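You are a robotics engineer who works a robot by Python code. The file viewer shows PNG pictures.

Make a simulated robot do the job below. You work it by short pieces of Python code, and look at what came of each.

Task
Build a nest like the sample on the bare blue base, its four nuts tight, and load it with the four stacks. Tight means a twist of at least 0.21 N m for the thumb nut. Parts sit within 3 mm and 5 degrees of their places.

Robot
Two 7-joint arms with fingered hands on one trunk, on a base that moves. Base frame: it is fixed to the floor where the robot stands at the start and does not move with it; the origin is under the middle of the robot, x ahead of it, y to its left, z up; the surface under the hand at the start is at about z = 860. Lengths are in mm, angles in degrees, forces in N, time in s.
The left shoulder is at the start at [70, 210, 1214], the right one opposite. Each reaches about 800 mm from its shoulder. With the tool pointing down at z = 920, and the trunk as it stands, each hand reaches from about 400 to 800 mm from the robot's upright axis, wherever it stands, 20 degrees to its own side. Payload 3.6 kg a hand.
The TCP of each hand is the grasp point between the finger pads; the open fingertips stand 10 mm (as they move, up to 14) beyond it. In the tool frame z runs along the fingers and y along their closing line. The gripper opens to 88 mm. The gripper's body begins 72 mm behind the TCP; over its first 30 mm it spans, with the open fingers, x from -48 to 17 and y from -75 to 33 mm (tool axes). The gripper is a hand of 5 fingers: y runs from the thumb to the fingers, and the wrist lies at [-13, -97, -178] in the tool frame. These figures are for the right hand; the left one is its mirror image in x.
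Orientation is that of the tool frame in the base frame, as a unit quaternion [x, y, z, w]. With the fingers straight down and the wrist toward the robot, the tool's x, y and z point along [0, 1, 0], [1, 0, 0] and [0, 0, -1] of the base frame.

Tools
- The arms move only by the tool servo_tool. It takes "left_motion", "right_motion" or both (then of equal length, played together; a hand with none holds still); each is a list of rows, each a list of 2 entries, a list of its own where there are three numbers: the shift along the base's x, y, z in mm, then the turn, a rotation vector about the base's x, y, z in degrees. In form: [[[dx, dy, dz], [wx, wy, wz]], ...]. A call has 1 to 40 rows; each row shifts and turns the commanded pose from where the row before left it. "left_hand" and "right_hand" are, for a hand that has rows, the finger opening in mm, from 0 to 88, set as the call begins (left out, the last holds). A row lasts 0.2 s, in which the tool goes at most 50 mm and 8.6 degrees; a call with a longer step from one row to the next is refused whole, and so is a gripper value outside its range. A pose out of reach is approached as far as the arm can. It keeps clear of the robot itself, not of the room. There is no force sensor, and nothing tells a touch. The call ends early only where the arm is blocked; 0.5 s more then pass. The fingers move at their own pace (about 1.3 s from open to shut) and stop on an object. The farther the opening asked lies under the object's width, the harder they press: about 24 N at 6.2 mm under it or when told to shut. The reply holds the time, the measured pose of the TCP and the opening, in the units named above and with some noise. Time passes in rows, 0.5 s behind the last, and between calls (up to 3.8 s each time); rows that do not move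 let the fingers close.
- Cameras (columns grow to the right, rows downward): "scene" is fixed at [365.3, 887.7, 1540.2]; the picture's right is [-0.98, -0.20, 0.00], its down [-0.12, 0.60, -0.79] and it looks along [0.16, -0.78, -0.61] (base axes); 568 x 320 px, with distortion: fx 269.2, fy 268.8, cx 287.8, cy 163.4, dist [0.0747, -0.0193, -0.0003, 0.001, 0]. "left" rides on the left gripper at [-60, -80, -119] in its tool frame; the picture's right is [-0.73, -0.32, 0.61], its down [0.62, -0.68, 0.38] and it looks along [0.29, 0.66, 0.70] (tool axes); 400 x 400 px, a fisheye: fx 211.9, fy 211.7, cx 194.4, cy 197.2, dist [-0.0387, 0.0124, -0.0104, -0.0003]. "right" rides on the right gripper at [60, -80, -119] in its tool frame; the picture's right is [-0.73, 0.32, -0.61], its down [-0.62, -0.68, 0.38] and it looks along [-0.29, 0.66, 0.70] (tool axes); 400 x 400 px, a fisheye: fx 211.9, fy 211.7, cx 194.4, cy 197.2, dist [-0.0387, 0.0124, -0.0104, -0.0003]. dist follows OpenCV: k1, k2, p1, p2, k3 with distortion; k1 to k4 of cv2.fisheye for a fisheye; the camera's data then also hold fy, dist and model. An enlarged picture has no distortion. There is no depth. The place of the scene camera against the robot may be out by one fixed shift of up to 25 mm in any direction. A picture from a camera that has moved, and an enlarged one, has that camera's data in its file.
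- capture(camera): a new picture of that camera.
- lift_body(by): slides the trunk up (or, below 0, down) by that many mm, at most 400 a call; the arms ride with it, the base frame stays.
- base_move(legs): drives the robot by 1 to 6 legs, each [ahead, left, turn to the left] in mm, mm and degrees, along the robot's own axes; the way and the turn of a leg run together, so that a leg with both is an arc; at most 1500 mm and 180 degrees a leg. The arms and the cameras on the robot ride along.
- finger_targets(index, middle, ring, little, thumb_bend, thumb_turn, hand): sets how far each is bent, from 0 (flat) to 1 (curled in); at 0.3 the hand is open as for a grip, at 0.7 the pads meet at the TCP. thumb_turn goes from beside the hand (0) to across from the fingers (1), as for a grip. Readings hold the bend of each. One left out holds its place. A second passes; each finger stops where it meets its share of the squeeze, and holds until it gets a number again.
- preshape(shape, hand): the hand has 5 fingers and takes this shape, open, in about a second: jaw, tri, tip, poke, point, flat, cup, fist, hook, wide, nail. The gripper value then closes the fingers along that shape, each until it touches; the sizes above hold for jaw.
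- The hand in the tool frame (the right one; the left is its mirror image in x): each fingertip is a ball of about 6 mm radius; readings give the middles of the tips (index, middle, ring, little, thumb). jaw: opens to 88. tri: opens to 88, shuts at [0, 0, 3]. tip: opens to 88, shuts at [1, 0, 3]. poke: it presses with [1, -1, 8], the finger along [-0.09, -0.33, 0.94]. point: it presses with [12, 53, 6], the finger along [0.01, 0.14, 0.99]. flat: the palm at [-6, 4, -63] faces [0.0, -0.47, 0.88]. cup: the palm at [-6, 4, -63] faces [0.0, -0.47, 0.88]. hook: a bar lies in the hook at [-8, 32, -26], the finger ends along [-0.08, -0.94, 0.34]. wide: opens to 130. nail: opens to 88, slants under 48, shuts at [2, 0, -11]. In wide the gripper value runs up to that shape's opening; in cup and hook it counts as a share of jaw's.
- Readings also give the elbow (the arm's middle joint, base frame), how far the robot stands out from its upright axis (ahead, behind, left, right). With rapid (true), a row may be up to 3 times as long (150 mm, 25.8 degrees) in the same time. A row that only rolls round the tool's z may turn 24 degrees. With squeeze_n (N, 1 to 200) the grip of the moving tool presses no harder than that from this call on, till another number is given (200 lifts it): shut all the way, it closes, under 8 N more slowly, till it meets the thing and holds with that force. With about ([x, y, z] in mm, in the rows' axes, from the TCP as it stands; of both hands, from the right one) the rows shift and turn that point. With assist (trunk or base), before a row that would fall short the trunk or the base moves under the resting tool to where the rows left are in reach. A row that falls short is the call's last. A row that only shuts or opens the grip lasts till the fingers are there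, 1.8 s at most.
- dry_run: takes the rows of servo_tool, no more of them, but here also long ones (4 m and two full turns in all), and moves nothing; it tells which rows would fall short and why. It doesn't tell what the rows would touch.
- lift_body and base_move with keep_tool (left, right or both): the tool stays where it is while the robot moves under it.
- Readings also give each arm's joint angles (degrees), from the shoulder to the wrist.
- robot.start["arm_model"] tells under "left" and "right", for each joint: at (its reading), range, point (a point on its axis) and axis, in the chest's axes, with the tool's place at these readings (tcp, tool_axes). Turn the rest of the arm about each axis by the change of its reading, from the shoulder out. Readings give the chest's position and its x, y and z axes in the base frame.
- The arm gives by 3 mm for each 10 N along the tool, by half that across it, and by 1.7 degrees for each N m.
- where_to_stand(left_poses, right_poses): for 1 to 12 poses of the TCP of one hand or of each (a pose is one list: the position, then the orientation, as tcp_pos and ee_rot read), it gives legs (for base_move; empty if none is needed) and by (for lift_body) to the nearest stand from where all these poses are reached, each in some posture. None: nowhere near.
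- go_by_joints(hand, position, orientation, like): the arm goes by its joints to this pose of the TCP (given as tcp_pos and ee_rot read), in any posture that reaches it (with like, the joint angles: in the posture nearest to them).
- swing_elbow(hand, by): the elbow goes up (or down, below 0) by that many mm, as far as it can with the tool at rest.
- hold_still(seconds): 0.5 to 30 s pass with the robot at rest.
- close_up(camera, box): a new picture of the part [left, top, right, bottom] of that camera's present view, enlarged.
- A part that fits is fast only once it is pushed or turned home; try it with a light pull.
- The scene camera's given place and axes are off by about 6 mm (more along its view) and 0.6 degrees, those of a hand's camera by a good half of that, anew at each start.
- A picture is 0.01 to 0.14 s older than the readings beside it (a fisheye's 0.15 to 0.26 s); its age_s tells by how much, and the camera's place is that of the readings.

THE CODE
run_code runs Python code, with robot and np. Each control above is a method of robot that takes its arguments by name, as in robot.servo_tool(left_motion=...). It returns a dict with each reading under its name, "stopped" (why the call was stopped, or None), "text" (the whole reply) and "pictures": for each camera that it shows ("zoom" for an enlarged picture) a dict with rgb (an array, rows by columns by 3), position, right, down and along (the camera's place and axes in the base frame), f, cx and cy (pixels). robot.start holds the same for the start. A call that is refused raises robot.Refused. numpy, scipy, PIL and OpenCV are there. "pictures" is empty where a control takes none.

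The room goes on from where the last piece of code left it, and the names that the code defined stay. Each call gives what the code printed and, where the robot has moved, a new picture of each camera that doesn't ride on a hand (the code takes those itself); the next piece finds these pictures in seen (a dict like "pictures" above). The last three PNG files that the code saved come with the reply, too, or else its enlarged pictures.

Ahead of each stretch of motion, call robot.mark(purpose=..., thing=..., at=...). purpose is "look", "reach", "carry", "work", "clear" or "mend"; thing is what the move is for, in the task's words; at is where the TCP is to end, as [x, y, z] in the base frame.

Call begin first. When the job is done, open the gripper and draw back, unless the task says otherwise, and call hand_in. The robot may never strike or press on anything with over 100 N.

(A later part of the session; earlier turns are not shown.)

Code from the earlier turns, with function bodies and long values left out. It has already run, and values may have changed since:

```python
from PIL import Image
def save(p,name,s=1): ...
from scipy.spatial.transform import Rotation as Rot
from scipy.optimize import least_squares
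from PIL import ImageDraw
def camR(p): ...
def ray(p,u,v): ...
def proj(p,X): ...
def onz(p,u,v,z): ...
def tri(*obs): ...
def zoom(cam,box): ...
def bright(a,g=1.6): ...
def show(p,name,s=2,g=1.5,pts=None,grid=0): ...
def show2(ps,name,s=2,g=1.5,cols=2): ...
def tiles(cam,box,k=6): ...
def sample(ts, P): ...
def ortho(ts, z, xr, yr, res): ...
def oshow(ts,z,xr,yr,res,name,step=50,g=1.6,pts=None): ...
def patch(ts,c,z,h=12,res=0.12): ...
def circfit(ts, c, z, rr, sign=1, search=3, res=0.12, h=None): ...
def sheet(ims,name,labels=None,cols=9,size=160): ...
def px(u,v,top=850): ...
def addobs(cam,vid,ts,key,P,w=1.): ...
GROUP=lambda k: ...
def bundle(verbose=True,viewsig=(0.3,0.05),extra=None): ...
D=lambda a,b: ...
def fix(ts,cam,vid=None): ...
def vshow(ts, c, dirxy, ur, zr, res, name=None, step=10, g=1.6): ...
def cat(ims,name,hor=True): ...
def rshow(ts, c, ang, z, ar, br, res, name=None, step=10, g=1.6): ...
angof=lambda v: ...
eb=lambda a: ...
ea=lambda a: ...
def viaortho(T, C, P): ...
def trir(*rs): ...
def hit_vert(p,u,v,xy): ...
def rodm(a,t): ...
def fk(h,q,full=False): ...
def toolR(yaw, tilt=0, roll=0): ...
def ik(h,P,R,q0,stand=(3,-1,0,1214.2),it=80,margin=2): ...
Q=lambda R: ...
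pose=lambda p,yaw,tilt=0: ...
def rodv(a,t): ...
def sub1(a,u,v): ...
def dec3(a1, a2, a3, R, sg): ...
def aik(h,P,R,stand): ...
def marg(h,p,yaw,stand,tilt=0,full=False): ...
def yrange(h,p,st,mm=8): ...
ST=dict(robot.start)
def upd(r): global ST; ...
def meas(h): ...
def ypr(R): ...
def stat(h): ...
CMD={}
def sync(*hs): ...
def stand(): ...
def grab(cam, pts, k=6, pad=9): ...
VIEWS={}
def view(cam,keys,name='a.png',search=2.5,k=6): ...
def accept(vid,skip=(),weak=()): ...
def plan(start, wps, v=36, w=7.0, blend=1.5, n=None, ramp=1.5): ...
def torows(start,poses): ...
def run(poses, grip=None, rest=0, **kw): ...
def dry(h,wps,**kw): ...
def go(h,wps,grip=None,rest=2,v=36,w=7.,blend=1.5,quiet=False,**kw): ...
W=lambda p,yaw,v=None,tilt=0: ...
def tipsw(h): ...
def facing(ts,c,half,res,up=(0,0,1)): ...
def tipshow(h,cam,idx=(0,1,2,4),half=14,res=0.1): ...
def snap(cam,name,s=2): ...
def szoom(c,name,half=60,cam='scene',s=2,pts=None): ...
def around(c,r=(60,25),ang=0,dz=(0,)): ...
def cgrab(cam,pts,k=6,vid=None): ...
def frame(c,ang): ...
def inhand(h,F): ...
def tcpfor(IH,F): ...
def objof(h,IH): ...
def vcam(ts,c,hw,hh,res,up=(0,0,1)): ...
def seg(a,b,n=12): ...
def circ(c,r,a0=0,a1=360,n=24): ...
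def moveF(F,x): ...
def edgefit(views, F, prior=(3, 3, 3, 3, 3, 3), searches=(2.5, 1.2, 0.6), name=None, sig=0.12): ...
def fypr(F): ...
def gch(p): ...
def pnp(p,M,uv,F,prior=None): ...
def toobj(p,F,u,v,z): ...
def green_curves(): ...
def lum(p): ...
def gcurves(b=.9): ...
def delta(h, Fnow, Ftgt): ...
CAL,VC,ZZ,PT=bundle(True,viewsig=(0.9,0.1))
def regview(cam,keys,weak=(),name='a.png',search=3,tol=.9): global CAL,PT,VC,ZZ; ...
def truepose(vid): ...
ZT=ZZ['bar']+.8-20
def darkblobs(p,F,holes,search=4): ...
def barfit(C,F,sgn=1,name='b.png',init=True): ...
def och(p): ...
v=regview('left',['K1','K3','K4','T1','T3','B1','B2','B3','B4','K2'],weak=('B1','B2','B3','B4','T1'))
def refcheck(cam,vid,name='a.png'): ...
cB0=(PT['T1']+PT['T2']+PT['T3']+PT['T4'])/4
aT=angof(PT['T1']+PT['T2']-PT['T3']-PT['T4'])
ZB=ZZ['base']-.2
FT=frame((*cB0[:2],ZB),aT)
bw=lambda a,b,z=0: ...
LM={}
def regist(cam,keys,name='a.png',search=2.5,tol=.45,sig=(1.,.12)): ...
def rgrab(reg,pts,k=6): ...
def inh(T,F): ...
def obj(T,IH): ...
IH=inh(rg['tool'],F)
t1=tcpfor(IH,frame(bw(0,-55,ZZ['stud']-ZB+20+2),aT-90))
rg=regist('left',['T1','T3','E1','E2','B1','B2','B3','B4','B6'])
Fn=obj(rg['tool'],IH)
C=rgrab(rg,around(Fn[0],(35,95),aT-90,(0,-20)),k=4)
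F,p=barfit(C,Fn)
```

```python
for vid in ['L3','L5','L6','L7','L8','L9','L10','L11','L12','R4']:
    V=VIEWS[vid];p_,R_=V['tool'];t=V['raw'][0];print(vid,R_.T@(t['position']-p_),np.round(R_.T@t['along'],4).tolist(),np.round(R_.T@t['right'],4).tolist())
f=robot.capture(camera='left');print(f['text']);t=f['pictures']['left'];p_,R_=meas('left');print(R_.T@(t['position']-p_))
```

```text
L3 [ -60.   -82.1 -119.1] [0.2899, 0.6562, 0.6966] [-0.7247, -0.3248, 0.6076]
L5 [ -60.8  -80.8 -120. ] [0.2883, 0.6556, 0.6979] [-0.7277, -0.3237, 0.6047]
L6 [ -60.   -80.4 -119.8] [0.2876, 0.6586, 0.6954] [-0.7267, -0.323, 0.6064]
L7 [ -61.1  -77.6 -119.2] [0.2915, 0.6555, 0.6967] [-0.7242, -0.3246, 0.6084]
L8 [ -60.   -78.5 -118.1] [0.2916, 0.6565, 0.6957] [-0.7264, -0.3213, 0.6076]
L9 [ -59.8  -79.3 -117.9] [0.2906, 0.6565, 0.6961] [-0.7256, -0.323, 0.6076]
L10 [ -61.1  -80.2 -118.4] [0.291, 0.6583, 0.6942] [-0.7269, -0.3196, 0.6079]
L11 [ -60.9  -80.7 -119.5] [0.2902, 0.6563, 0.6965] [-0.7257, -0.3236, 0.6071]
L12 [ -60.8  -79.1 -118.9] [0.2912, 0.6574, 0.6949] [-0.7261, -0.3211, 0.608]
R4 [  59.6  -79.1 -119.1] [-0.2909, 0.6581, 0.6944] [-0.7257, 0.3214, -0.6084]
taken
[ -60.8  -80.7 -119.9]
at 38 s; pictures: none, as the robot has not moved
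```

```python
def _mount(s):
    al=np.array([0.2903*s,0.6568,0.696]);ri=np.array([-0.726,-0.3226*s,0.6073*s]);al/=np.linalg.norm(al);ri-=al*(ri@al);ri/=np.linalg.norm(ri)
    return np.array([-60.3*s,-80.,-119.]),np.array([ri,np.cross(al,ri),al])
MNT={'left':_mount(1),'right':_mount(-1)}
def camtool(h,t=None):
    t=t or robot.capture(camera=h)['pictures'][h];R=camR(t);u,_,vt=np.linalg.svd(R);R=u@vt;Rt=R.T@MNT[h][1];return (np.array(t['position'])-Rt@MNT[h][0],Rt)
def regist(cam,keys,name='a.png',search=2.5,tol=.45,sig=(.8,.1)):
    raw,ok=grab(cam,[LM[k][0] for k in keys]);C=fix(raw,cam);keys=[k for k,o in zip(keys,ok) if o];c0=C[0];o=c0['position'];R=camR(c0);D=[];ims=[];Pf=[]
    for k in keys:
        P,r,s,im=circfit(C,LM[k][0],LM[k][0][2],LM[k][1],sign=LM[k][2],search=search);d=P-o;D.append(d/np.linalg.norm(d));ims.append(im);Pf.append(P)
    X=np.array([LM[k][0] for k in keys]);w=np.array([LM[k][3] for k in keys]);D=np.array(D)
    def err(x):
        q=X-o-x[:3];n=np.linalg.norm(q,axis=1)[:,None];return q-n*(D@Rot.from_rotvec(np.radians(x[3:])).as_matrix().T)
    def solve(use): return least_squares(lambda x:np.r_[(err(x)*(w*use)[:,None]/.12).ravel(),x[:3]/sig[0],x[3:]/sig[1]],np.zeros(6),loss='soft_l1').x
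    dd=(np.array(Pf)-X)[:,:2];sc=[(w*(np.linalg.norm(dd-x,axis=1)<1.)).sum()-.05*np.linalg.norm(x) for x in dd];use=np.linalg.norm(dd-dd[np.argmax(sc)],axis=1)<1.2
    for _ in range(2):
        x=solve(use);e=np.linalg.norm(err(x),axis=1);use=e<tol/np.sqrt(w)
    x=solve(use);e=np.linalg.norm(err(x),axis=1)
    if name: sheet(ims,name,['%s %.2f%s'%(k,ee,'' if u else ' X') for k,ee,u in zip(keys,e,use)],cols=10,size=130)
    print('reg',cam,np.round(x,2).tolist(),{k:round(float(ee),2) for k,ee,u in zip(keys,e,use) if u})
    Qw=Rot.from_rotvec(np.radians(x[3:])).as_matrix();reg=dict(o=o,t=x[:3],Q=Qw,cam=cam)
    if cam!='scene': p,Rt=camtool(cam,raw[-1]);reg['tool']=(o+x[:3]+Qw@(p-o),Qw@Rt)
    return reg
def sync(*hs):
    for h in hs or('left','right'): CMD[h]=camtool(h)
rg=regist('left',['T1','T3','E1','E2','B1','B2','B3','B4','B6'],name=None)
F=moveF(F,np.array([0,-.1,-.2,.3,-.1,0]));IH=inh(rg['tool'],F);CMD['left']=rg['tool'];print(IH[0])
t1=tcpfor(IH,frame(bw(0,-55,ZZ['stud']-ZB+20+1),aT-90));t2=(t1[0]-[0,0,13],t1[1])
go('left',[(t1[0],t1[1],1.2),(t2[0],t2[1],3)],rest=2,w=1,blend=.5)
rg=regist('left',['T1','T3','E1','E2','B1','B2','B3','B4','B6'])
Fn=obj(rg['tool'],IH);C=rgrab(rg,around(Fn[0],(35,95),aT-90,(0,-20)),k=4);F,p=barfit(C,Fn);print(F[0],fypr(F),Fn[0],fypr(Fn))
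print(LM['T2'][0],LM['T4'][0],[F[0]+F[1]@[0,s*74,-20] for s in(1,-1)]);snap('left','c.png')
```

```text
reg left [-0.59, -1.13, -0.57, 0.08, -0.02, 0.07] {'T1': 0.15, 'T3': 0.11, 'E1': 0.08, 'E2': 0.11, 'B1': 0.05, 'B2': 0.11, 'B3': 0.08, 'B4': 0.03, 'B6': 0.39}
[ 4.4  0.7 -5.7]
left t 39.6 tcp [460.5  80.1 910.5] ypr [-106.7    0.4    2.7] cmd [459.   79.4 911. ] [-106.5    0.5    2.8] gap 39.4 q [81.4, 58.3, -104.2, 120.1, 97.6, -41.2, -42.2] elb [408.6, 441.8, 1177.6]
reg left [-0.13, -0.68, 0.8, 0.04, -0.05, 0.03] {'T1': 0.16, 'T3': 0.06, 'E1': 0.07, 'E2': 0.09, 'B1': 0.03, 'B2': 0.1, 'B3': 0.06, 'B4': 0.04, 'B6': 0.33}
pnp px [0.5, -0.2, -0.5, 0.1, 0.6, -0.4, -0.5, 0.5, -0.2, -0.3, -0.6, -0.0, -0.7, 0.4]
pnp px [1.1, -1.1, -0.8, 1.2, 0.8, -0.1, -0.9, 0.4, -0.9, 0.6, 0.3, -1.2, 0.5, 0.1, 0.2, 0.2, 0.5, 0.3, 0.5, -0.3]
fit [-0.03, 0.24, 0.57, -1.09, 0.36, -0.05] med 0.05 rms 0.14
[463.2  77.8 917.2] [-104.23, -0.28, 0.27] [463.5  77.7 917.1] [-104.48, 0.06, 0.05]
[534.5  59.4 908.9] [391.   95.8 908.9] [array([535. ,  59.5, 897.6]), array([391.5,  95.9, 896.9])]
at 40 s; pictures: scene, a.png, b.png, c.png
```

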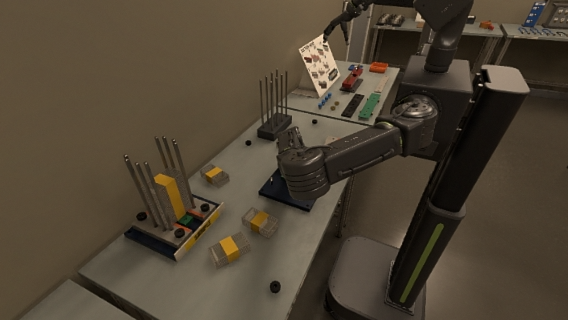

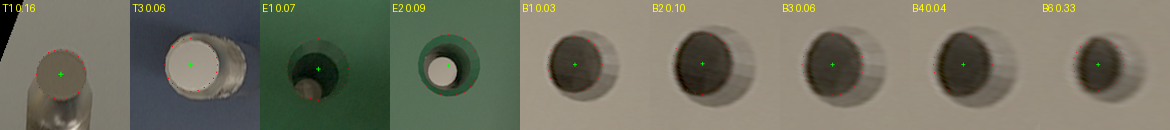

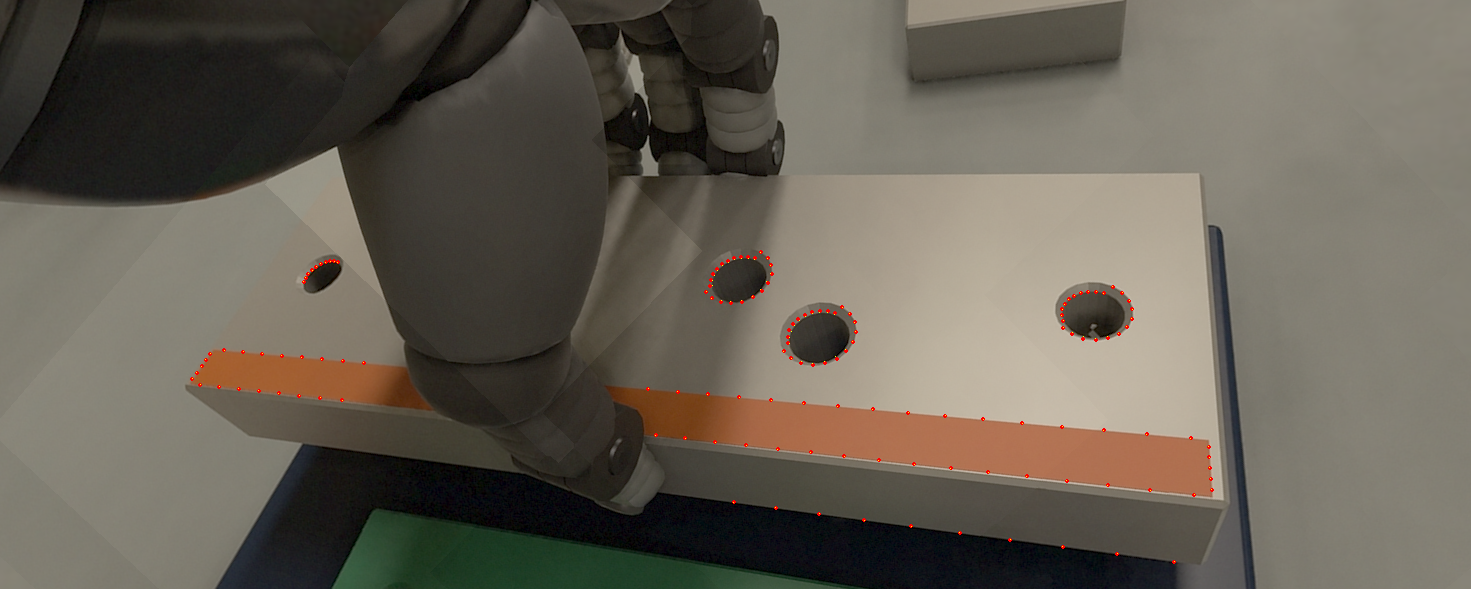

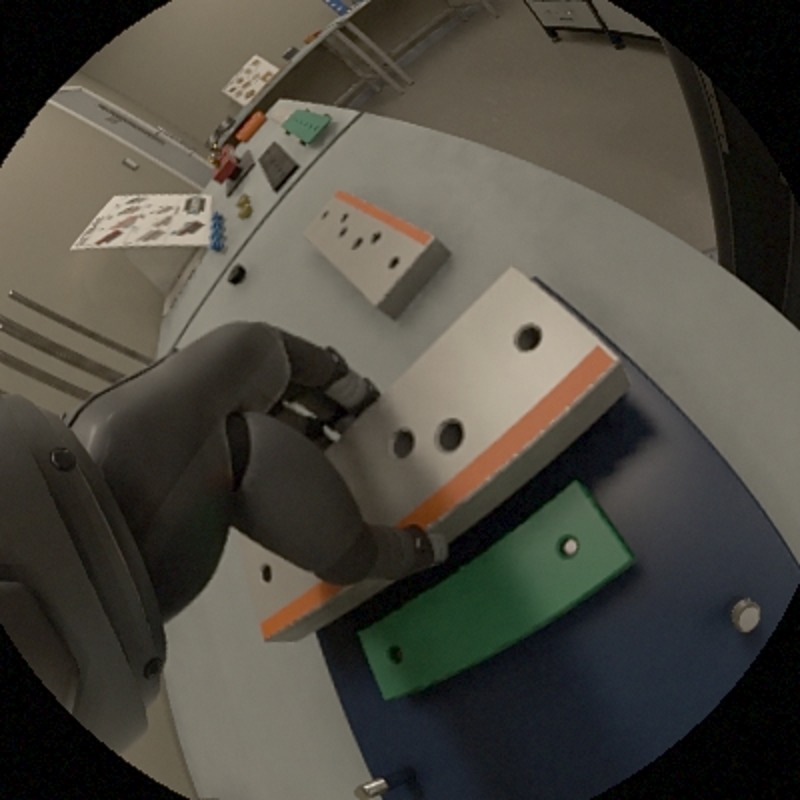

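```python
p,R=CMD['left'];go('left',[(p-[0,0,8],R,3)],rest=1,blend=.5)
p,R=CMD['left'];r=run({'left':[(p,R)]*4},{'left':0},squeeze_n=2);print(ST['left_finger_gap'],ST['left_bend'])
rg=regist('left',['T1','T3','E1','E2','B1','B2','B3','B4','B6'],name=None);print(rg['tool'][0])
snap('left','c.png')
```

```text
left t 40.6 tcp [460.1  81.  902.6] ypr [-106.7    0.4    2.7] cmd [459.   79.4 903. ] [-106.5    0.5    2.8] gap 39.4 q [80.4, 57.8, -104.6, 119.5, 96.7, -40.3, -42.4] elb [407.9, 441.4, 1172.4]
45.3 [0.5, 0.49, 0.49, 0.55, 0.52, 1.0]
reg left [-0.42, 0.15, -0.82, 0.05, 0.0, 0.05] {'E1': 0.04, 'E2': 0.07, 'B1': 0.09, 'B2': 0.03, 'B3': 0.11, 'B4': 0.07, 'B6': 0.13}
[459.3  78.3 903.4]
at 42 s; pictures: scene, c.png
```

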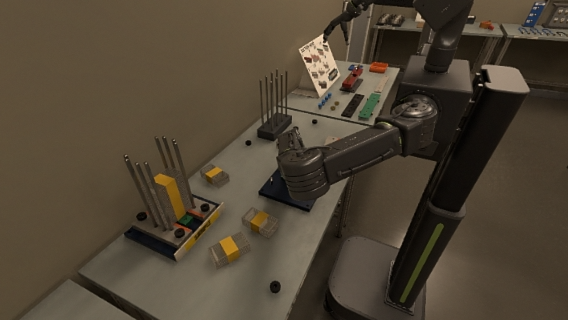

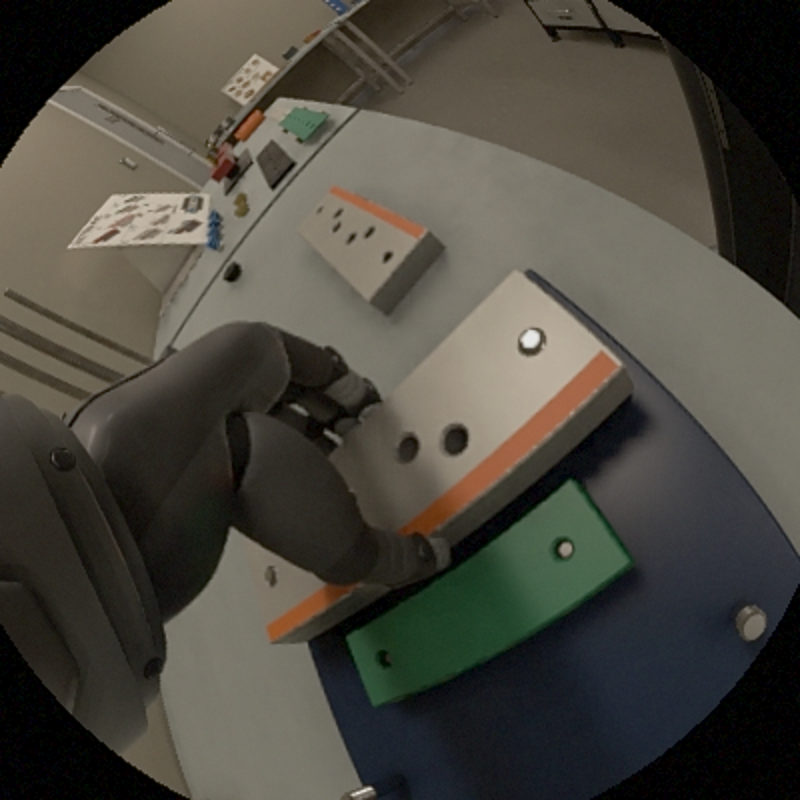

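```python
robot.mark(purpose='clear',thing='grey bar',at=[459,80,950])
p,R=CMD['left'];run({'left':[(p,R),(p+[0,0,1],R),(p+[0,0,2],R)]},{'left':70},squeeze_n=200)
go('left',[(p+[0,0,45],R,18)],rest=3)
rg=regist('left',['T1','T3','E1','E2','B1','B2','B3','B4','B6','K3','K1','T4'])
Fn=frame(bw(0,-55,20),aT-90);C=rgrab(rg,around(Fn[0],(35,95),aT-90,(0,-20)),k=4)
rshow(C,Fn[0],aT-90,Fn[0][2],(-60,40),(-100,100),.15,'b.png');snap('left','c.png')
```

```text
left t 45.2 tcp [460.   80.9 947. ] ypr [-106.2    0.6    3. ] cmd [459.   79.4 948. ] [-106.5    0.5    2.8] gap 69.0 q [84.5, 60.1, -100.9, 122.9, 99.8, -45.2, -39.5] elb [403.5, 448.1, 1187.5]
reg left [-0.57, 0.24, -0.13, 0.02, -0.04, 0.0] {'T1': 0.15, 'T3': 0.14, 'E1': 0.04, 'E2': 0.14, 'B1': 0.12, 'B2': 0.19, 'B3': 0.13, 'B4': 0.03, 'B6': 0.4, 'T4': 0.09}
at 45 s; pictures: scene, a.png, b.png, c.png
```

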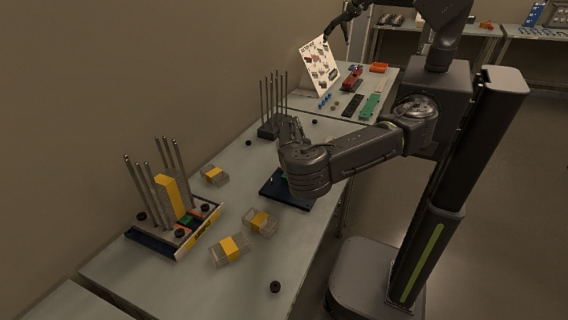

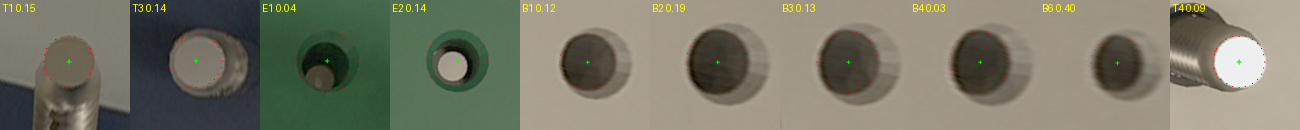

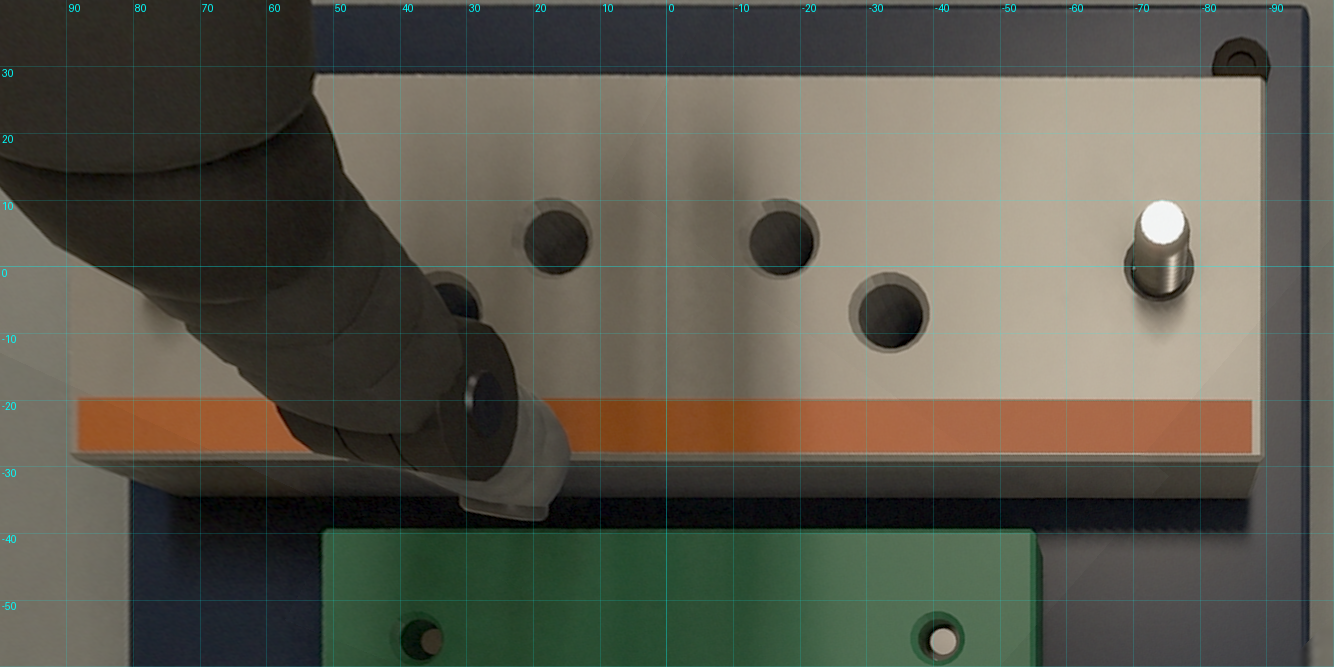

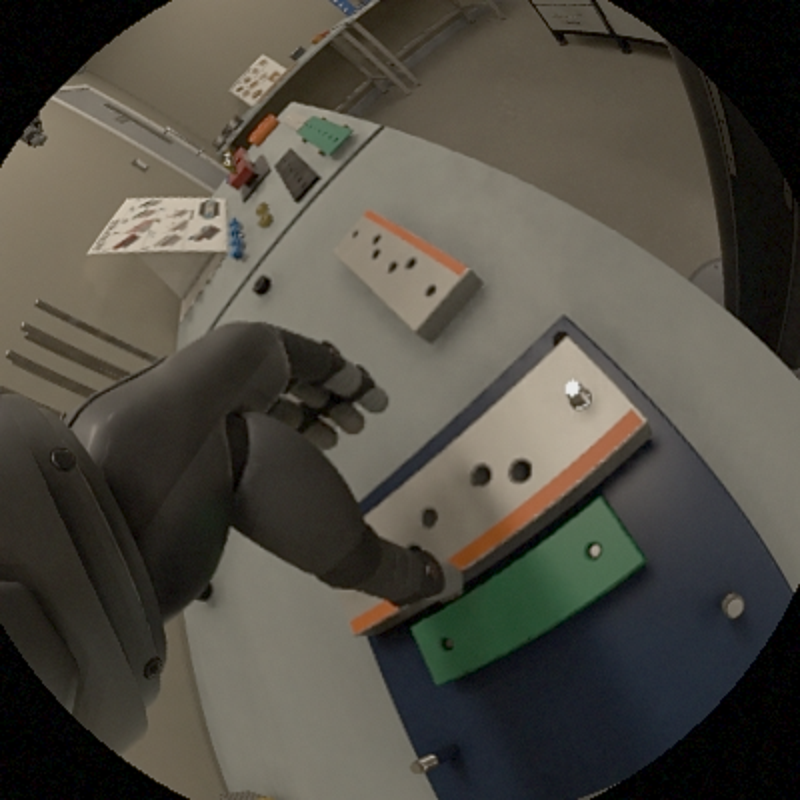

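```python
st=stand();print(st)
cB=(PT['B1']+PT['B6'])/2;aB=angof(PT['B1']-PT['B6'])-90;print(cB,aB)
for dz in(0,60,100,140,180):
    s=(*st[:3],st[3]+dz)
    print(dz,[int(marg('right',p,y,s)) for p,y in[((*cB[:2],872),aB),((*cB[:2],920),aB),((*cB[:2],950),aB+10),((430,30,950),35),((490,184,935),79),((490,184,903),79)]],marg('right',(*cB[:2],872),aB,s,full=True)[1:], int(marg('left',(458,540,870),0,s)))
stat('right')
```

```text
(55.1, 56.3, np.float64(-13.809735175444525), 1212.2)
[ 366.9 -124.6  877.8] -7.763861396266563
0 [4, -99, -99, 18, 18, 17] (array([  99.2,   25.6, -142.8,  140. ,   20. ,  -75.2,  131.6]), array([ 318.8, -344.6, 1235.7])) 34
60 [8, 4, 1, 23, 17, 16] (array([-23.6,  -4.4, -16.4, 131. , -13.4, -72.2,   3.8]), array([ -15.1, -110.2,  981.5])) 43
100 [17, 6, 6, 27, 16, 14] (array([-25. ,  -4.3, -14.8, 124.1, -12.8, -63.8,   4.2]), array([ -22. , -109.4, 1023.8])) 48
140 [23, 15, 11, 29, 14, 12] (array([-23.6,   1.3, -17.4, 116.5, -12.9, -57.3,  12. ]), array([ -22.9, -138.7, 1060.1])) 51
180 [29, 21, 17, 32, 11, 8] (array([-20.2,   8.4, -22.9, 108.2, -14.4, -51.7,  23.6]), array([ -14.8, -177.3, 1096.9])) 58
right t 45.2 tcp [ 398.6 -359.4 1254.8] ypr [-13.7  -0.2   0.1] cmd [ 398.6 -358.  1253.9] [-13.7  -0.2   0.1] gap 87.6 q [6.3, 122.0, 18.3, 115.8, 109.4, -64.6, 35.0] elb [18.5, -416.3, 1385.2]
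at 45 s; pictures: none, as the robot has not moved
```

```python
def prof(h,p,yaw,s,tilt=0,thr=0):
    r=aik(h,p,toolR(yaw,tilt),s)
    if r is None: print('none');return
    q,mg,E=r
    for i in np.nonzero(mg>thr)[0][::2]: print('  ',i//90,i%90*4,q[i].round(0),int(mg[i]),E[i].round(0))
for dz in(100,180):
    print(dz);prof('right',(*cB[:2],872),aB,(*st[:3],st[3]+dz))
sync();d=dry('right',[W((*cB[:2],950),aB),W((*cB[:2],872),aB)])
```

```text
100
   3 0 [  67.   36. -127.  124.    4.  -75.  113.] 5 [ 258. -378. 1195.]
   3 8 [  60.   40. -118.  124.    2.  -76.  106.] 5 [ 232. -386. 1174.]
   3 16 [  51.   43. -108.  124.    1.  -76.   98.] 5 [ 205. -390. 1153.]
   3 24 [ 42.  44. -98. 124.  -1. -76.  91.] 5 [ 177. -389. 1132.]
   3 32 [ 32.  45. -87. 124.  -2. -76.  83.] 5 [ 149. -384. 1112.]
   3 40 [ 23.  44. -76. 124.  -4. -75.  76.] 5 [ 122. -373. 1093.]
   3 48 [ 14.  41. -66. 124.  -6. -75.  69.] 6 [  95. -358. 1075.]
   3 56 [  6.  38. -57. 124.  -7. -74.  61.] 7 [  71. -339. 1059.]
   3 64 [ -1.  34. -49. 124.  -8. -73.  54.] 8 [  48. -316. 1046.]
   3 72 [ -7.  29. -42. 124. -10. -72.  46.] 9 [  28. -290. 1035.]
   3 80 [-12.  24. -36. 124. -11. -71.  39.] 10 [  11. -260. 1026.]
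   3 88 [-16.  18. -30. 124. -11. -69.  31.] 11 [  -3. -229. 1020.]
   3 96 [-19.  12. -25. 124. -12. -68.  24.] 13 [ -13. -196. 1018.]
   3 104 [-22.   6. -21. 124. -13. -66.  16.] 14 [ -19. -161. 1018.]
   3 112 [-24.  -1. -17. 124. -13. -65.   8.] 16 [ -22. -127. 1021.]
   3 336 [  83.   21. -147.  124.    8.  -73.  136.] 0 [ 326. -326. 1254.]
   3 344 [  79.   27. -141.  124.    7.  -74.  128.] 6 [ 306. -347. 1236.]
   3 352 [  73.   32. -134.  124.    6.  -75.  121.] 6 [ 283. -365. 1216.]
180
   3 0 [  47.   37. -113.  108.   -6.  -67.  106.] 13 [ 210. -365. 1206.]
   3 8 [  39.   39. -104.  108.   -7.  -66.   99.] 14 [ 183. -366. 1190.]
   3 16 [ 31.  40. -94. 108.  -9. -65.  91.] 15 [ 156. -364. 1174.]
   3 24 [ 23.  40. -84. 108. -10. -64.  84.] 16 [ 129. -356. 1160.]
   3 32 [ 15.  38. -74. 108. -12. -63.  77.] 18 [ 103. -345. 1146.]
   3 40 [  8.  36. -64. 108. -13. -62.  70.] 19 [  79. -330. 1133.]
   3 48 [  1.  33. -56. 108. -14. -60.  62.] 20 [  56. -311. 1123.]
   3 56 [ -5.  29. -48. 108. -14. -58.  55.] 22 [  36. -289. 1113.]
   3 64 [-10.  25. -41. 108. -15. -57.  47.] 24 [  18. -264. 1106.]
   3 72 [-14.  19. -34. 108. -15. -55.  40.] 25 [   4. -237. 1101.]
   3 80 [-17.  14. -28. 108. -15. -53.  32.] 27 [  -7. -208. 1098.]
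   3 88 [-20.   8. -23. 108. -14. -52.  24.] 29 [ -15. -177. 1097.]
   3 96 [-22.   2. -18. 108. -14. -50.  15.] 25 [ -19. -146. 1098.]
   3 104 [-24.  -4. -13. 108. -13. -49.   7.] 19 [ -19. -115. 1102.]
   3 332 [  67.   23. -141.  108.    0.  -68.  131.] 5 [ 296. -326. 1260.]
   3 340 [  62.   28. -134.  108.   -1.  -68.  124.] 12 [ 274. -342. 1245.]
   3 348 [  57.   32. -126.  108.   -3.  -68.  117.] 13 [ 249. -354. 1229.]
   3 356 [  50.   35. -118.  108.   -5.  -67.  109.] 13 [ 223. -362. 1214.]
15 right hand would fall short: row 7, 8, 9, 10, 11, 12, 13, 14 (row 7: joint 4 at its end (1 is at the shoulder); short by 33.0 mm and 0.0 degrees; another posture of the arm reaches the last pose; with assist the robot looks for a place from which the rows are in reach)
right fingertips at the last pose, as now bent (base frame): [[414.0, -125.0, 871.0], [413.0, -139.0, 870.0], [411.0, -153.0, 873.0], [408.0, -166.0, 889.0], [316.0, -117.0, 872.0]]
at 45 s; pictures: scene
```

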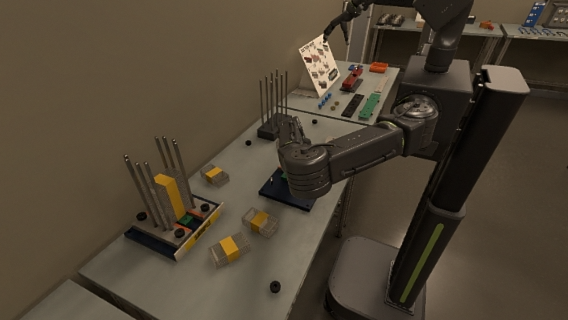

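```python
robot.mark(purpose='reach',thing='grey bar',at=[367,-122,872])
r=upd(robot.lift_body(by=150,keep_tool='right'));upd(robot.hold_still(seconds=.5));sync();stat('left');stat('right');print(stand())
pB=np.array([*cB[:2],ZT+13])+3*eb(aB)
wR=[W((410,-290,1060),-12),W((385,-170,950),-9),W(pB+[0,0,45],aB,20)]
d=dry('right',wR+[W(pB,aB),W(pB+[0,0,70],aB),W((490,184,950),79),W((490,184,903),79)])
wL=[W((470,330,1060),-50),W((458,535,950),-5)]
d=dry('left',wL+[W((458,540,872),-5)])
```

```text
left t 48.6 tcp [ 460.2   80.5 1097.9] ypr [-106.2    0.5    2.9] cmd [ 460.    78.9 1098.4] [-106.3    0.6    2.9] gap 69.0 q [85.4, 60.1, -101.9, 123.1, 100.0, -44.7, -39.6] elb [401.7, 449.8, 1342.2]
right t 48.6 tcp [ 398.9 -358.8 1253.3] ypr [-13.8  -0.2   0.1] cmd [ 400.  -358.8 1254.1] [-13.7  -0.1   0.1] gap 87.6 q [1.7, 112.5, 2.2, 130.8, 81.2, -51.7, 51.5] elb [29.6, -446.1, 1480.2]
(55.9, 56.1, np.float64(-13.809735175444525), 1362.3)
32 right hand would fall short: row 9, 10, 11, 12, 13, 14, 15, 22, 23, 24, 25, 26, 27, 28, 29, 30, 31, 32 (row 9: joint 1, 2 at its end (1 is at the shoulder); short by 19.0 mm and 0.0 degrees; the last pose is in reach with the trunk moved by -450.0 mm; with assist the robot looks for a place from which the rows are in reach)
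right fingertips at the last pose, as now bent (base frame): [[492.0, 234.0, 902.0], [506.0, 232.0, 901.0], [519.0, 230.0, 904.0], [532.0, 225.0, 920.0], [478.0, 136.0, 903.0]]
19 every row is in reach
left fingertips at the last pose, as now bent (base frame): [[499.0, 534.0, 869.0], [500.0, 549.0, 869.0], [502.0, 562.0, 871.0], [504.0, 574.0, 885.0], [417.0, 546.0, 870.0]]
at 49 s; pictures: scene
```

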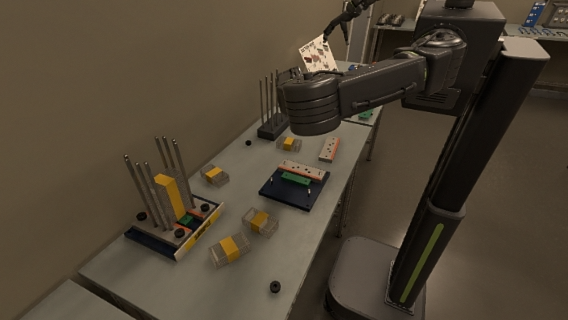

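```python
tail=[W(pB+[0,0,45],aB,20),W(pB,aB),W(pB+[0,0,70],aB),W((490,184,950),79),W((490,184,903),79)]
for pre in ([W((420,-360,960),-12)],[W((430,-400,1100),-12),W((420,-330,950),-12)],[W((470,-200,1100),10),W((430,-140,960),0)],[W((480,-100,1200),30),W((450,-100,960),10)]):
    print([w[0] for w in pre]);d=dry('right',pre+tail)
s=stand();q0=np.array(ST['right_joint angles']);r=aik('right',pB+[0,0,90],toolR(aB),s);ok=np.nonzero(r[1]>3)[0]
for i in ok[::2]: print(r[0][i].round(0),int(r[1][i]),r[2][i].round(0))
def fkw(h,q,s=None):
    s=s or stand();Rz=rodm(np.array([0,0,1.]),np.radians(s[2]));P,R,ps,_=fk(h,q,True);o=np.array([s[0],s[1],s[3]]);return Rz@P+o,Rz@R,ps@Rz.T+o
```

```text
[array([ 420., -360.,  960.])]
39 right hand would fall short: row 9, 10, 11, 12, 13, 14, 15, 16, 17, 18, 19, 20, 21, 22, 23, 31, 32, 33, 34, 35, 36, 37, 38, 39 (row 9: joint 1, 2 at its end (1 is at the shoulder); short by 10.0 mm and 0.0 degrees; the last pose is in reach with the trunk moved by -450.0 mm; with assist the robot looks for a place from which the rows are in reach)
right fingertips at the last pose, as now bent (base frame): [[493.0, 233.0, 902.0], [506.0, 232.0, 901.0], [520.0, 229.0, 904.0], [533.0, 224.0, 920.0], [478.0, 135.0, 903.0]]
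[array([ 430., -400., 1100.]), array([ 420., -330.,  950.])]
39 right hand would fall short: row 10, 11, 12, 13, 14, 15, 16, 17, 18, 19, 20, 21, 22, 31, 32, 33, 34, 35, 36, 37, 38, 39 (row 10: joint 1, 2 at its end (1 is at the shoulder); short by 25.0 mm and 0.0 degrees; the last pose is in reach with the trunk moved by -450.0 mm; with assist the robot looks for a place from which the rows are in reach)
right fingertips at the last pose, as now bent (base frame): [[491.0, 235.0, 902.0], [505.0, 233.0, 901.0], [519.0, 230.0, 904.0], [531.0, 226.0, 920.0], [477.0, 136.0, 903.0]]
[array([ 470., -200., 1100.]), array([ 430., -140.,  960.])]
34 right hand would fall short: row 10, 11, 12, 13, 14, 15, 16, 17, 23, 24, 25, 26, 27, 28, 29, 30, 31, 32, 33, 34 (row 10: joint 1, 2 at its end (1 is at the shoulder); short by 33.0 mm and 2.0 degrees; the last pose is in reach with the trunk moved by -450.0 mm; with assist the robot looks for a place from which the rows are in reach)
right fingertips at the last pose, as now bent (base frame): [[492.0, 233.0, 902.0], [506.0, 232.0, 901.0], [519.0, 229.0, 904.0], [532.0, 225.0, 920.0], [478.0, 135.0, 903.0]]
[array([ 480., -100., 1200.]), array([ 450., -100.,  960.])]
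38 right hand would fall short: row 12, 13, 14, 15, 16, 19, 20, 21, 26, 27, 28, 29, 30, 31, 32, 33, 34, 35, 36, 37, 38 (row 12: joint 1, 2 at its end (1 is at the shoulder); short by 33.0 mm and 3.0 degrees; the last pose is in reach with the trunk moved by -450.0 mm; with assist the robot looks for a place from which the rows are in reach)
right fingertips at the last pose, as now bent (base frame): [[492.0, 234.0, 902.0], [506.0, 232.0, 901.0], [520.0, 230.0, 904.0], [532.0, 225.0, 920.0], [478.0, 136.0, 903.0]]
[-13.  19. -31. 131. -10. -78.  31.] 3 [   9. -234. 1069.]
[-17.  12. -27. 131. -12. -76.  23.] 4 [  -2. -200. 1066.]
[-20.   6. -23. 131. -13. -75.  16.] 6 [ -10. -165. 1066.]
[-23.  -1. -19. 131. -14. -73.   8.] 8 [ -14. -129. 1069.]
[  88.   24. -144.  131.   12.  -75.  132.] 3 [ 323. -339. 1328.]
[  83.   30. -138.  131.   11.  -77.  124.] 4 [ 303. -359. 1306.]
at 49 s; pictures: scene
```

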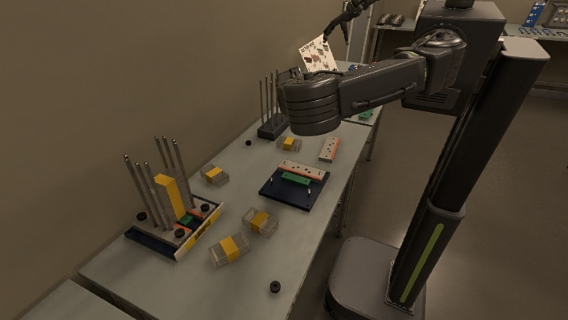

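```python
def jsim(h,q0,q1,n=9):
    return np.array([fkw(h,q0+(q1-q0)*t)[0] for t in np.linspace(0,1,n)])
for tp,yw in[((400,-125,950),0),((380,-122,930),aB)]:
    r=aik('right',tp,toolR(yw),s);ok=np.nonzero(r[1]>2)[0];print(tp)
    for i in ok[::3]:
        P=jsim('right',q0,r[0][i]);print(r[0][i].round(0),int(r[1][i]),'max x',P[:,0].max().round(),'min z',P[:,2].min().round(),'ymin',P[:,1].min().round(),P[[2,4,6]].round().tolist())
```

```text
(400, -125, 950)
[  75.   37. -127.  124.    9.  -67.  106.] 14 max x 405.0 min z 950.0 ymin -383.0 [[383.0, -376.0, 1143.0], [397.0, -288.0, 1041.0], [405.0, -176.0, 982.0]]
[  63.   43. -113.  124.    9.  -68.   94.] 12 max x 402.0 min z 950.0 ymin -385.0 [[381.0, -384.0, 1148.0], [389.0, -316.0, 1045.0], [401.0, -209.0, 981.0]]
[ 49.  45. -97. 124.   8. -70.  82.] 11 max x 400.0 min z 950.0 ymin -389.0 [[381.0, -389.0, 1152.0], [384.0, -336.0, 1049.0], [396.0, -234.0, 980.0]]
[ 35.  45. -81. 124.   6. -71.  71.] 9 max x 400.0 min z 950.0 ymin -390.0 [[382.0, -390.0, 1155.0], [382.0, -347.0, 1051.0], [392.0, -249.0, 979.0]]
[ 21.  42. -65. 124.   5. -72.  60.] 8 max x 400.0 min z 950.0 ymin -388.0 [[385.0, -388.0, 1155.0], [382.0, -350.0, 1052.0], [390.0, -255.0, 977.0]]
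[  9.  37. -52. 124.   3. -73.  48.] 8 max x 400.0 min z 950.0 ymin -384.0 [[389.0, -384.0, 1155.0], [385.0, -347.0, 1051.0], [390.0, -255.0, 975.0]]
[  0.  29. -41. 124.   1. -73.  37.] 7 max x 400.0 min z 950.0 ymin -380.0 [[392.0, -380.0, 1153.0], [389.0, -342.0, 1049.0], [391.0, -251.0, 973.0]]
[ -6.  21. -32. 124.  -1. -73.  26.] 7 max x 400.0 min z 950.0 ymin -375.0 [[396.0, -375.0, 1152.0], [393.0, -336.0, 1047.0], [393.0, -245.0, 971.0]]
[-11.  12. -24. 124.  -3. -73.  14.] 7 max x 400.0 min z 950.0 ymin -371.0 [[400.0, -371.0, 1151.0], [398.0, -329.0, 1045.0], [397.0, -239.0, 971.0]]
[-15.   2. -18. 124.  -5. -72.   3.] 8 max x 405.0 min z 950.0 ymin -368.0 [[404.0, -366.0, 1151.0], [405.0, -322.0, 1045.0], [401.0, -234.0, 971.0]]
[  89.   25. -144.  124.   10.  -64.  125.] 2 max x 411.0 min z 950.0 ymin -377.0 [[390.0, -355.0, 1134.0], [411.0, -229.0, 1037.0], [403.0, -112.0, 984.0]]
[  81.   33. -134.  124.   10.  -65.  113.] 12 max x 408.0 min z 950.0 ymin -381.0 [[385.0, -368.0, 1140.0], [403.0, -266.0, 1039.0], [406.0, -151.0, 983.0]]
(380, -122, 930)
[  70.   35. -127.  124.    7.  -75.  113.] 6 max x 398.0 min z 930.0 ymin -384.0 [[376.0, -377.0, 1132.0], [381.0, -289.0, 1021.0], [383.0, -177.0, 958.0]]
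[  58.   40. -114.  124.    5.  -76.  102.] 5 max x 398.0 min z 930.0 ymin -387.0 [[375.0, -387.0, 1137.0], [374.0, -318.0, 1025.0], [381.0, -210.0, 958.0]]
[ 45.  43. -99. 124.   2. -76.  91.] 4 max x 398.0 min z 930.0 ymin -392.0 [[375.0, -392.0, 1142.0], [370.0, -339.0, 1030.0], [377.0, -235.0, 957.0]]
[ 31.  43. -83. 124.  -1. -77.  80.] 4 max x 398.0 min z 930.0 ymin -394.0 [[378.0, -394.0, 1145.0], [370.0, -351.0, 1033.0], [375.0, -250.0, 957.0]]
[ 17.  41. -68. 124.  -3. -76.  69.] 4 max x 398.0 min z 930.0 ymin -393.0 [[381.0, -393.0, 1146.0], [372.0, -354.0, 1034.0], [374.0, -257.0, 955.0]]
[  6.  36. -55. 124.  -6. -75.  58.] 5 max x 398.0 min z 930.0 ymin -389.0 [[386.0, -389.0, 1146.0], [376.0, -352.0, 1034.0], [374.0, -257.0, 954.0]]
[ -3.  29. -44. 124.  -8. -74.  47.] 6 max x 398.0 min z 930.0 ymin -384.0 [[390.0, -384.0, 1145.0], [381.0, -347.0, 1032.0], [376.0, -252.0, 952.0]]
[-10.  21. -34. 124. -10. -72.  36.] 8 max x 398.0 min z 930.0 ymin -379.0 [[395.0, -379.0, 1144.0], [386.0, -339.0, 1031.0], [379.0, -245.0, 951.0]]
[-16.  12. -27. 124. -12. -70.  24.] 10 max x 400.0 min z 930.0 ymin -373.0 [[400.0, -373.0, 1143.0], [392.0, -331.0, 1030.0], [383.0, -238.0, 950.0]]
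[-20.   2. -20. 124. -13. -68.  13.] 13 max x 404.0 min z 930.0 ymin -369.0 [[404.0, -367.0, 1143.0], [399.0, -322.0, 1030.0], [387.0, -231.0, 951.0]]
[  84.   23. -144.  124.   10.  -72.  132.] 3 max x 398.0 min z 930.0 ymin -378.0 [[382.0, -354.0, 1123.0], [392.0, -227.0, 1017.0], [379.0, -112.0, 960.0]]
[  76.   31. -134.  124.    8.  -74.  121.] 7 max x 398.0 min z 930.0 ymin -382.0 [[378.0, -369.0, 1128.0], [386.0, -265.0, 1019.0], [383.0, -152.0, 959.0]]
at 49 s; pictures: none, as the robot has not moved
```

```python
robot.mark(purpose='reach',thing='thumb nut',at=[458,540,950])
go('left',[W((470,330,1040),-50),W((458,538,950),-5)],grip=44,rest=0)
robot.mark(purpose='reach',thing='grey bar',at=[367,-122,872])
r=upd(robot.go_by_joints(hand='right',position=[385,-123,940],orientation=Q(toolR(-5)),like=[60,42,-112,124,7,-72,98]));sync();stat('right');print(stand())
d=dry('right',[W(pB+[0,0,40],aB,20),W(pB,aB),W(pB+[0,0,60],aB),W((490,184,950),79),W((490,184,903),79)])
```

```text
left t 52.6 tcp [458.  541.4 949.7] ypr [-5.1  0.1  0.1] cmd [458. 538. 950.] [-5. -0.  0.] gap 43.8 q [83.1, 107.2, -133.1, 97.6, 73.4, -3.4, 11.4] elb [173.2, 553.6, 1352.1]
right t 56.2 tcp [ 386.3 -122.9  941. ] ypr [-5.2 -0.1  0.1] cmd [ 386.2 -123.2  940.2] [-5.2 -0.2 -0. ] gap 87.6 q [61.5, 41.3, -114.9, 124.8, 6.0, -73.3, 100.5] elb [232.8, -390.9, 1238.4]
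(54.8, 58.1, np.float64(-13.809735175444525), 1364.7)
20 every row is in reach
right fingertips at the last pose, as now bent (base frame): [[493.0, 233.0, 901.0], [507.0, 232.0, 900.0], [520.0, 229.0, 903.0], [533.0, 225.0, 919.0], [479.0, 135.0, 902.0]]
at 56 s; pictures: scene
```

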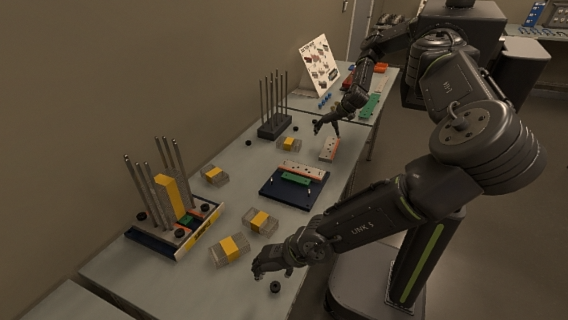

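```python
upd(robot.hold_still(seconds=.5))
v=regview('right',['B1','B2','B3','B4','B5','B6','K2','K4','T2','T4','N2','N3','N4'],name='a.png',search=4,tol=1.5);print(CAL['right'].round(2),CAL['left'].round(2),ZZ)
snap('right','b.png');snap('left','c.png')
```

```text
R13 ['B1', 'B2', 'B3', 'B4', 'B5', 'B6', 'K2', 'T2', 'N2', 'N3', 'N4']
R13 skip ['B5', 'T2', 'N3', 'N4'] [-0.03, 0.06, -0.29, 0.05, -0.02, 0.02]
[-0.8 -0.5  0.4 -0.1 -0.1  0. ] [ 1.6 -2.7 -1.1  0.1 -0.   0.2] {'bar': np.float64(877.8591026208151), 'base': np.float64(877.1965173631087), 'dowel': np.float64(887.4632420274019), 'green': np.float64(874.1611030537341), 'nut': np.float64(875.4303725819016), 'stud': np.float64(908.8712396138513)}
at 57 s; pictures: scene, a.png, b.png, c.png
```

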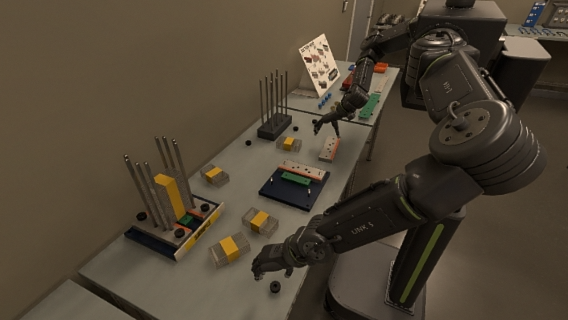

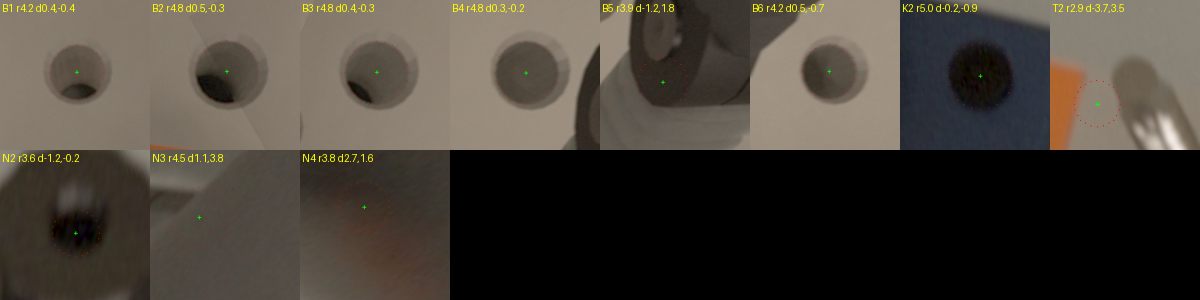

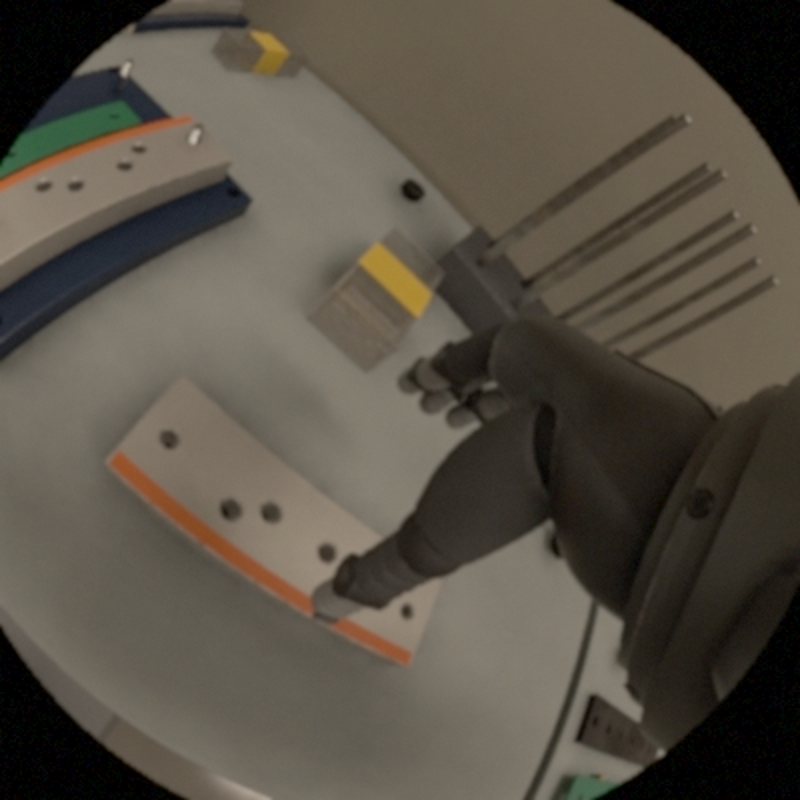

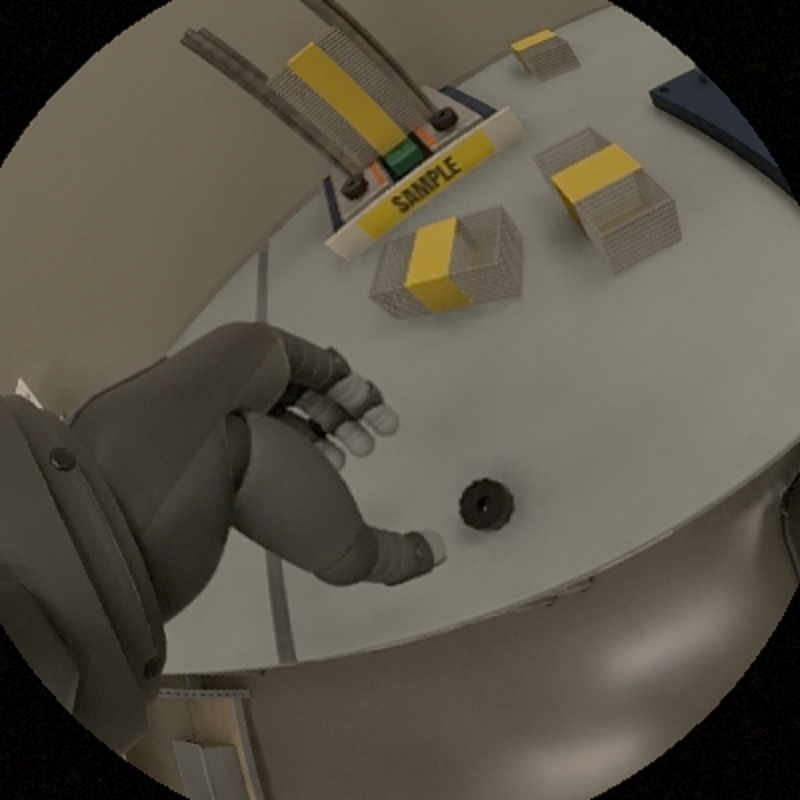

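```python
cB=(PT['B1']+PT['B6'])/2;aB=angof(PT['B1']-PT['B6'])-90
sync('right');pB=np.array([*cB[:2],ZT+13])+.5*eb(aB)
go('right',[W(pB+[0,0,32],aB,18),W(pB,aB,12)],grip=72,rest=1,blend=1)
go('right',[W(pB,aB)],grip=0,rest=0,squeeze_n=200)
upd(robot.hold_still(seconds=0.5));print(ST['right_fingertips'],ST['right_bend'],ST['right_finger_gap'])
robot.mark(purpose='carry',thing='grey bar',at=[490,184,903])
go('right',[W(pB+[0,0,14],aB,6)],rest=2,blend=1)
sync('right');Fn=frame(cB+[0,0,14],aB);C=cgrab('right',around(Fn[0],(35,95),aB,(0,-20)),k=4)
F,p=barfit(C,Fn,sgn=-1);IH=inh(CMD['right'],F);print(F[0],fypr(F),IH[0]);snap('right','c.png')
```

```text
right t 58.4 tcp [ 365.1 -124.2  871.5] ypr [-7.5  0.2 -0.1] cmd [ 367.  -124.1  871.6] [-7.8 -0.   0. ] gap 72.2 q [52.4, 38.1, -117.2, 114.5, -3.9, -70.2, 107.2] elb [219.1, -374.0, 1197.3]
right t 60.2 tcp [ 365.1 -123.8  871.5] ypr [-7.2  0.3  0. ] cmd [ 367.  -124.1  871.6] [-7.8 -0.   0. ] gap 41.2 q [52.3, 38.1, -117.2, 114.4, -3.9, -70.2, 107.1] elb [220.4, -375.2, 1196.0]
[[5.0, 28.9, 2.8], [-10.1, 28.4, 3.2], [-23.3, 29.1, -0.4], [-35.9, 29.9, -10.0], [1.2, -29.0, 2.2]] [0.49, 0.49, 0.5, 0.5, 0.55, 1.0] 39.6
right t 62.0 tcp [ 365.2 -124.4  886.1] ypr [-7.4  0.2 -0.1] cmd [ 367.  -124.1  885.6] [-7.8 -0.   0. ] gap 39.6 q [53.3, 39.1, -116.5, 117.3, -2.7, -71.9, 105.9] elb [221.7, -380.3, 1202.1]
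pnp px [-0.8, 0.1, 0.8, -0.1, -0.5, -0.5, 0.5, 0.5, -0.3, 0.0, -0.2, -0.1, 0.1, -0.7]
pnp px [-1.0, 0.3, 0.6, 0.1, -0.9, 0.0, 0.9, 0.4, 0.7, 0.3, -0.1, -1.2, -0.3, -0.0, -0.1, -0.0, 0.0, 0.3, 0.4, 0.1]
fit [-0.12, 0.1, 0.37, -0.18, -0.95, 0.01] med 0.05 rms 0.15
[ 365.1 -124.5  891.4] [-9.68, 0.59, 0.14] [ 0.4 -0.4 -6.2]
at 62 s; pictures: scene, b.png, c.png
```

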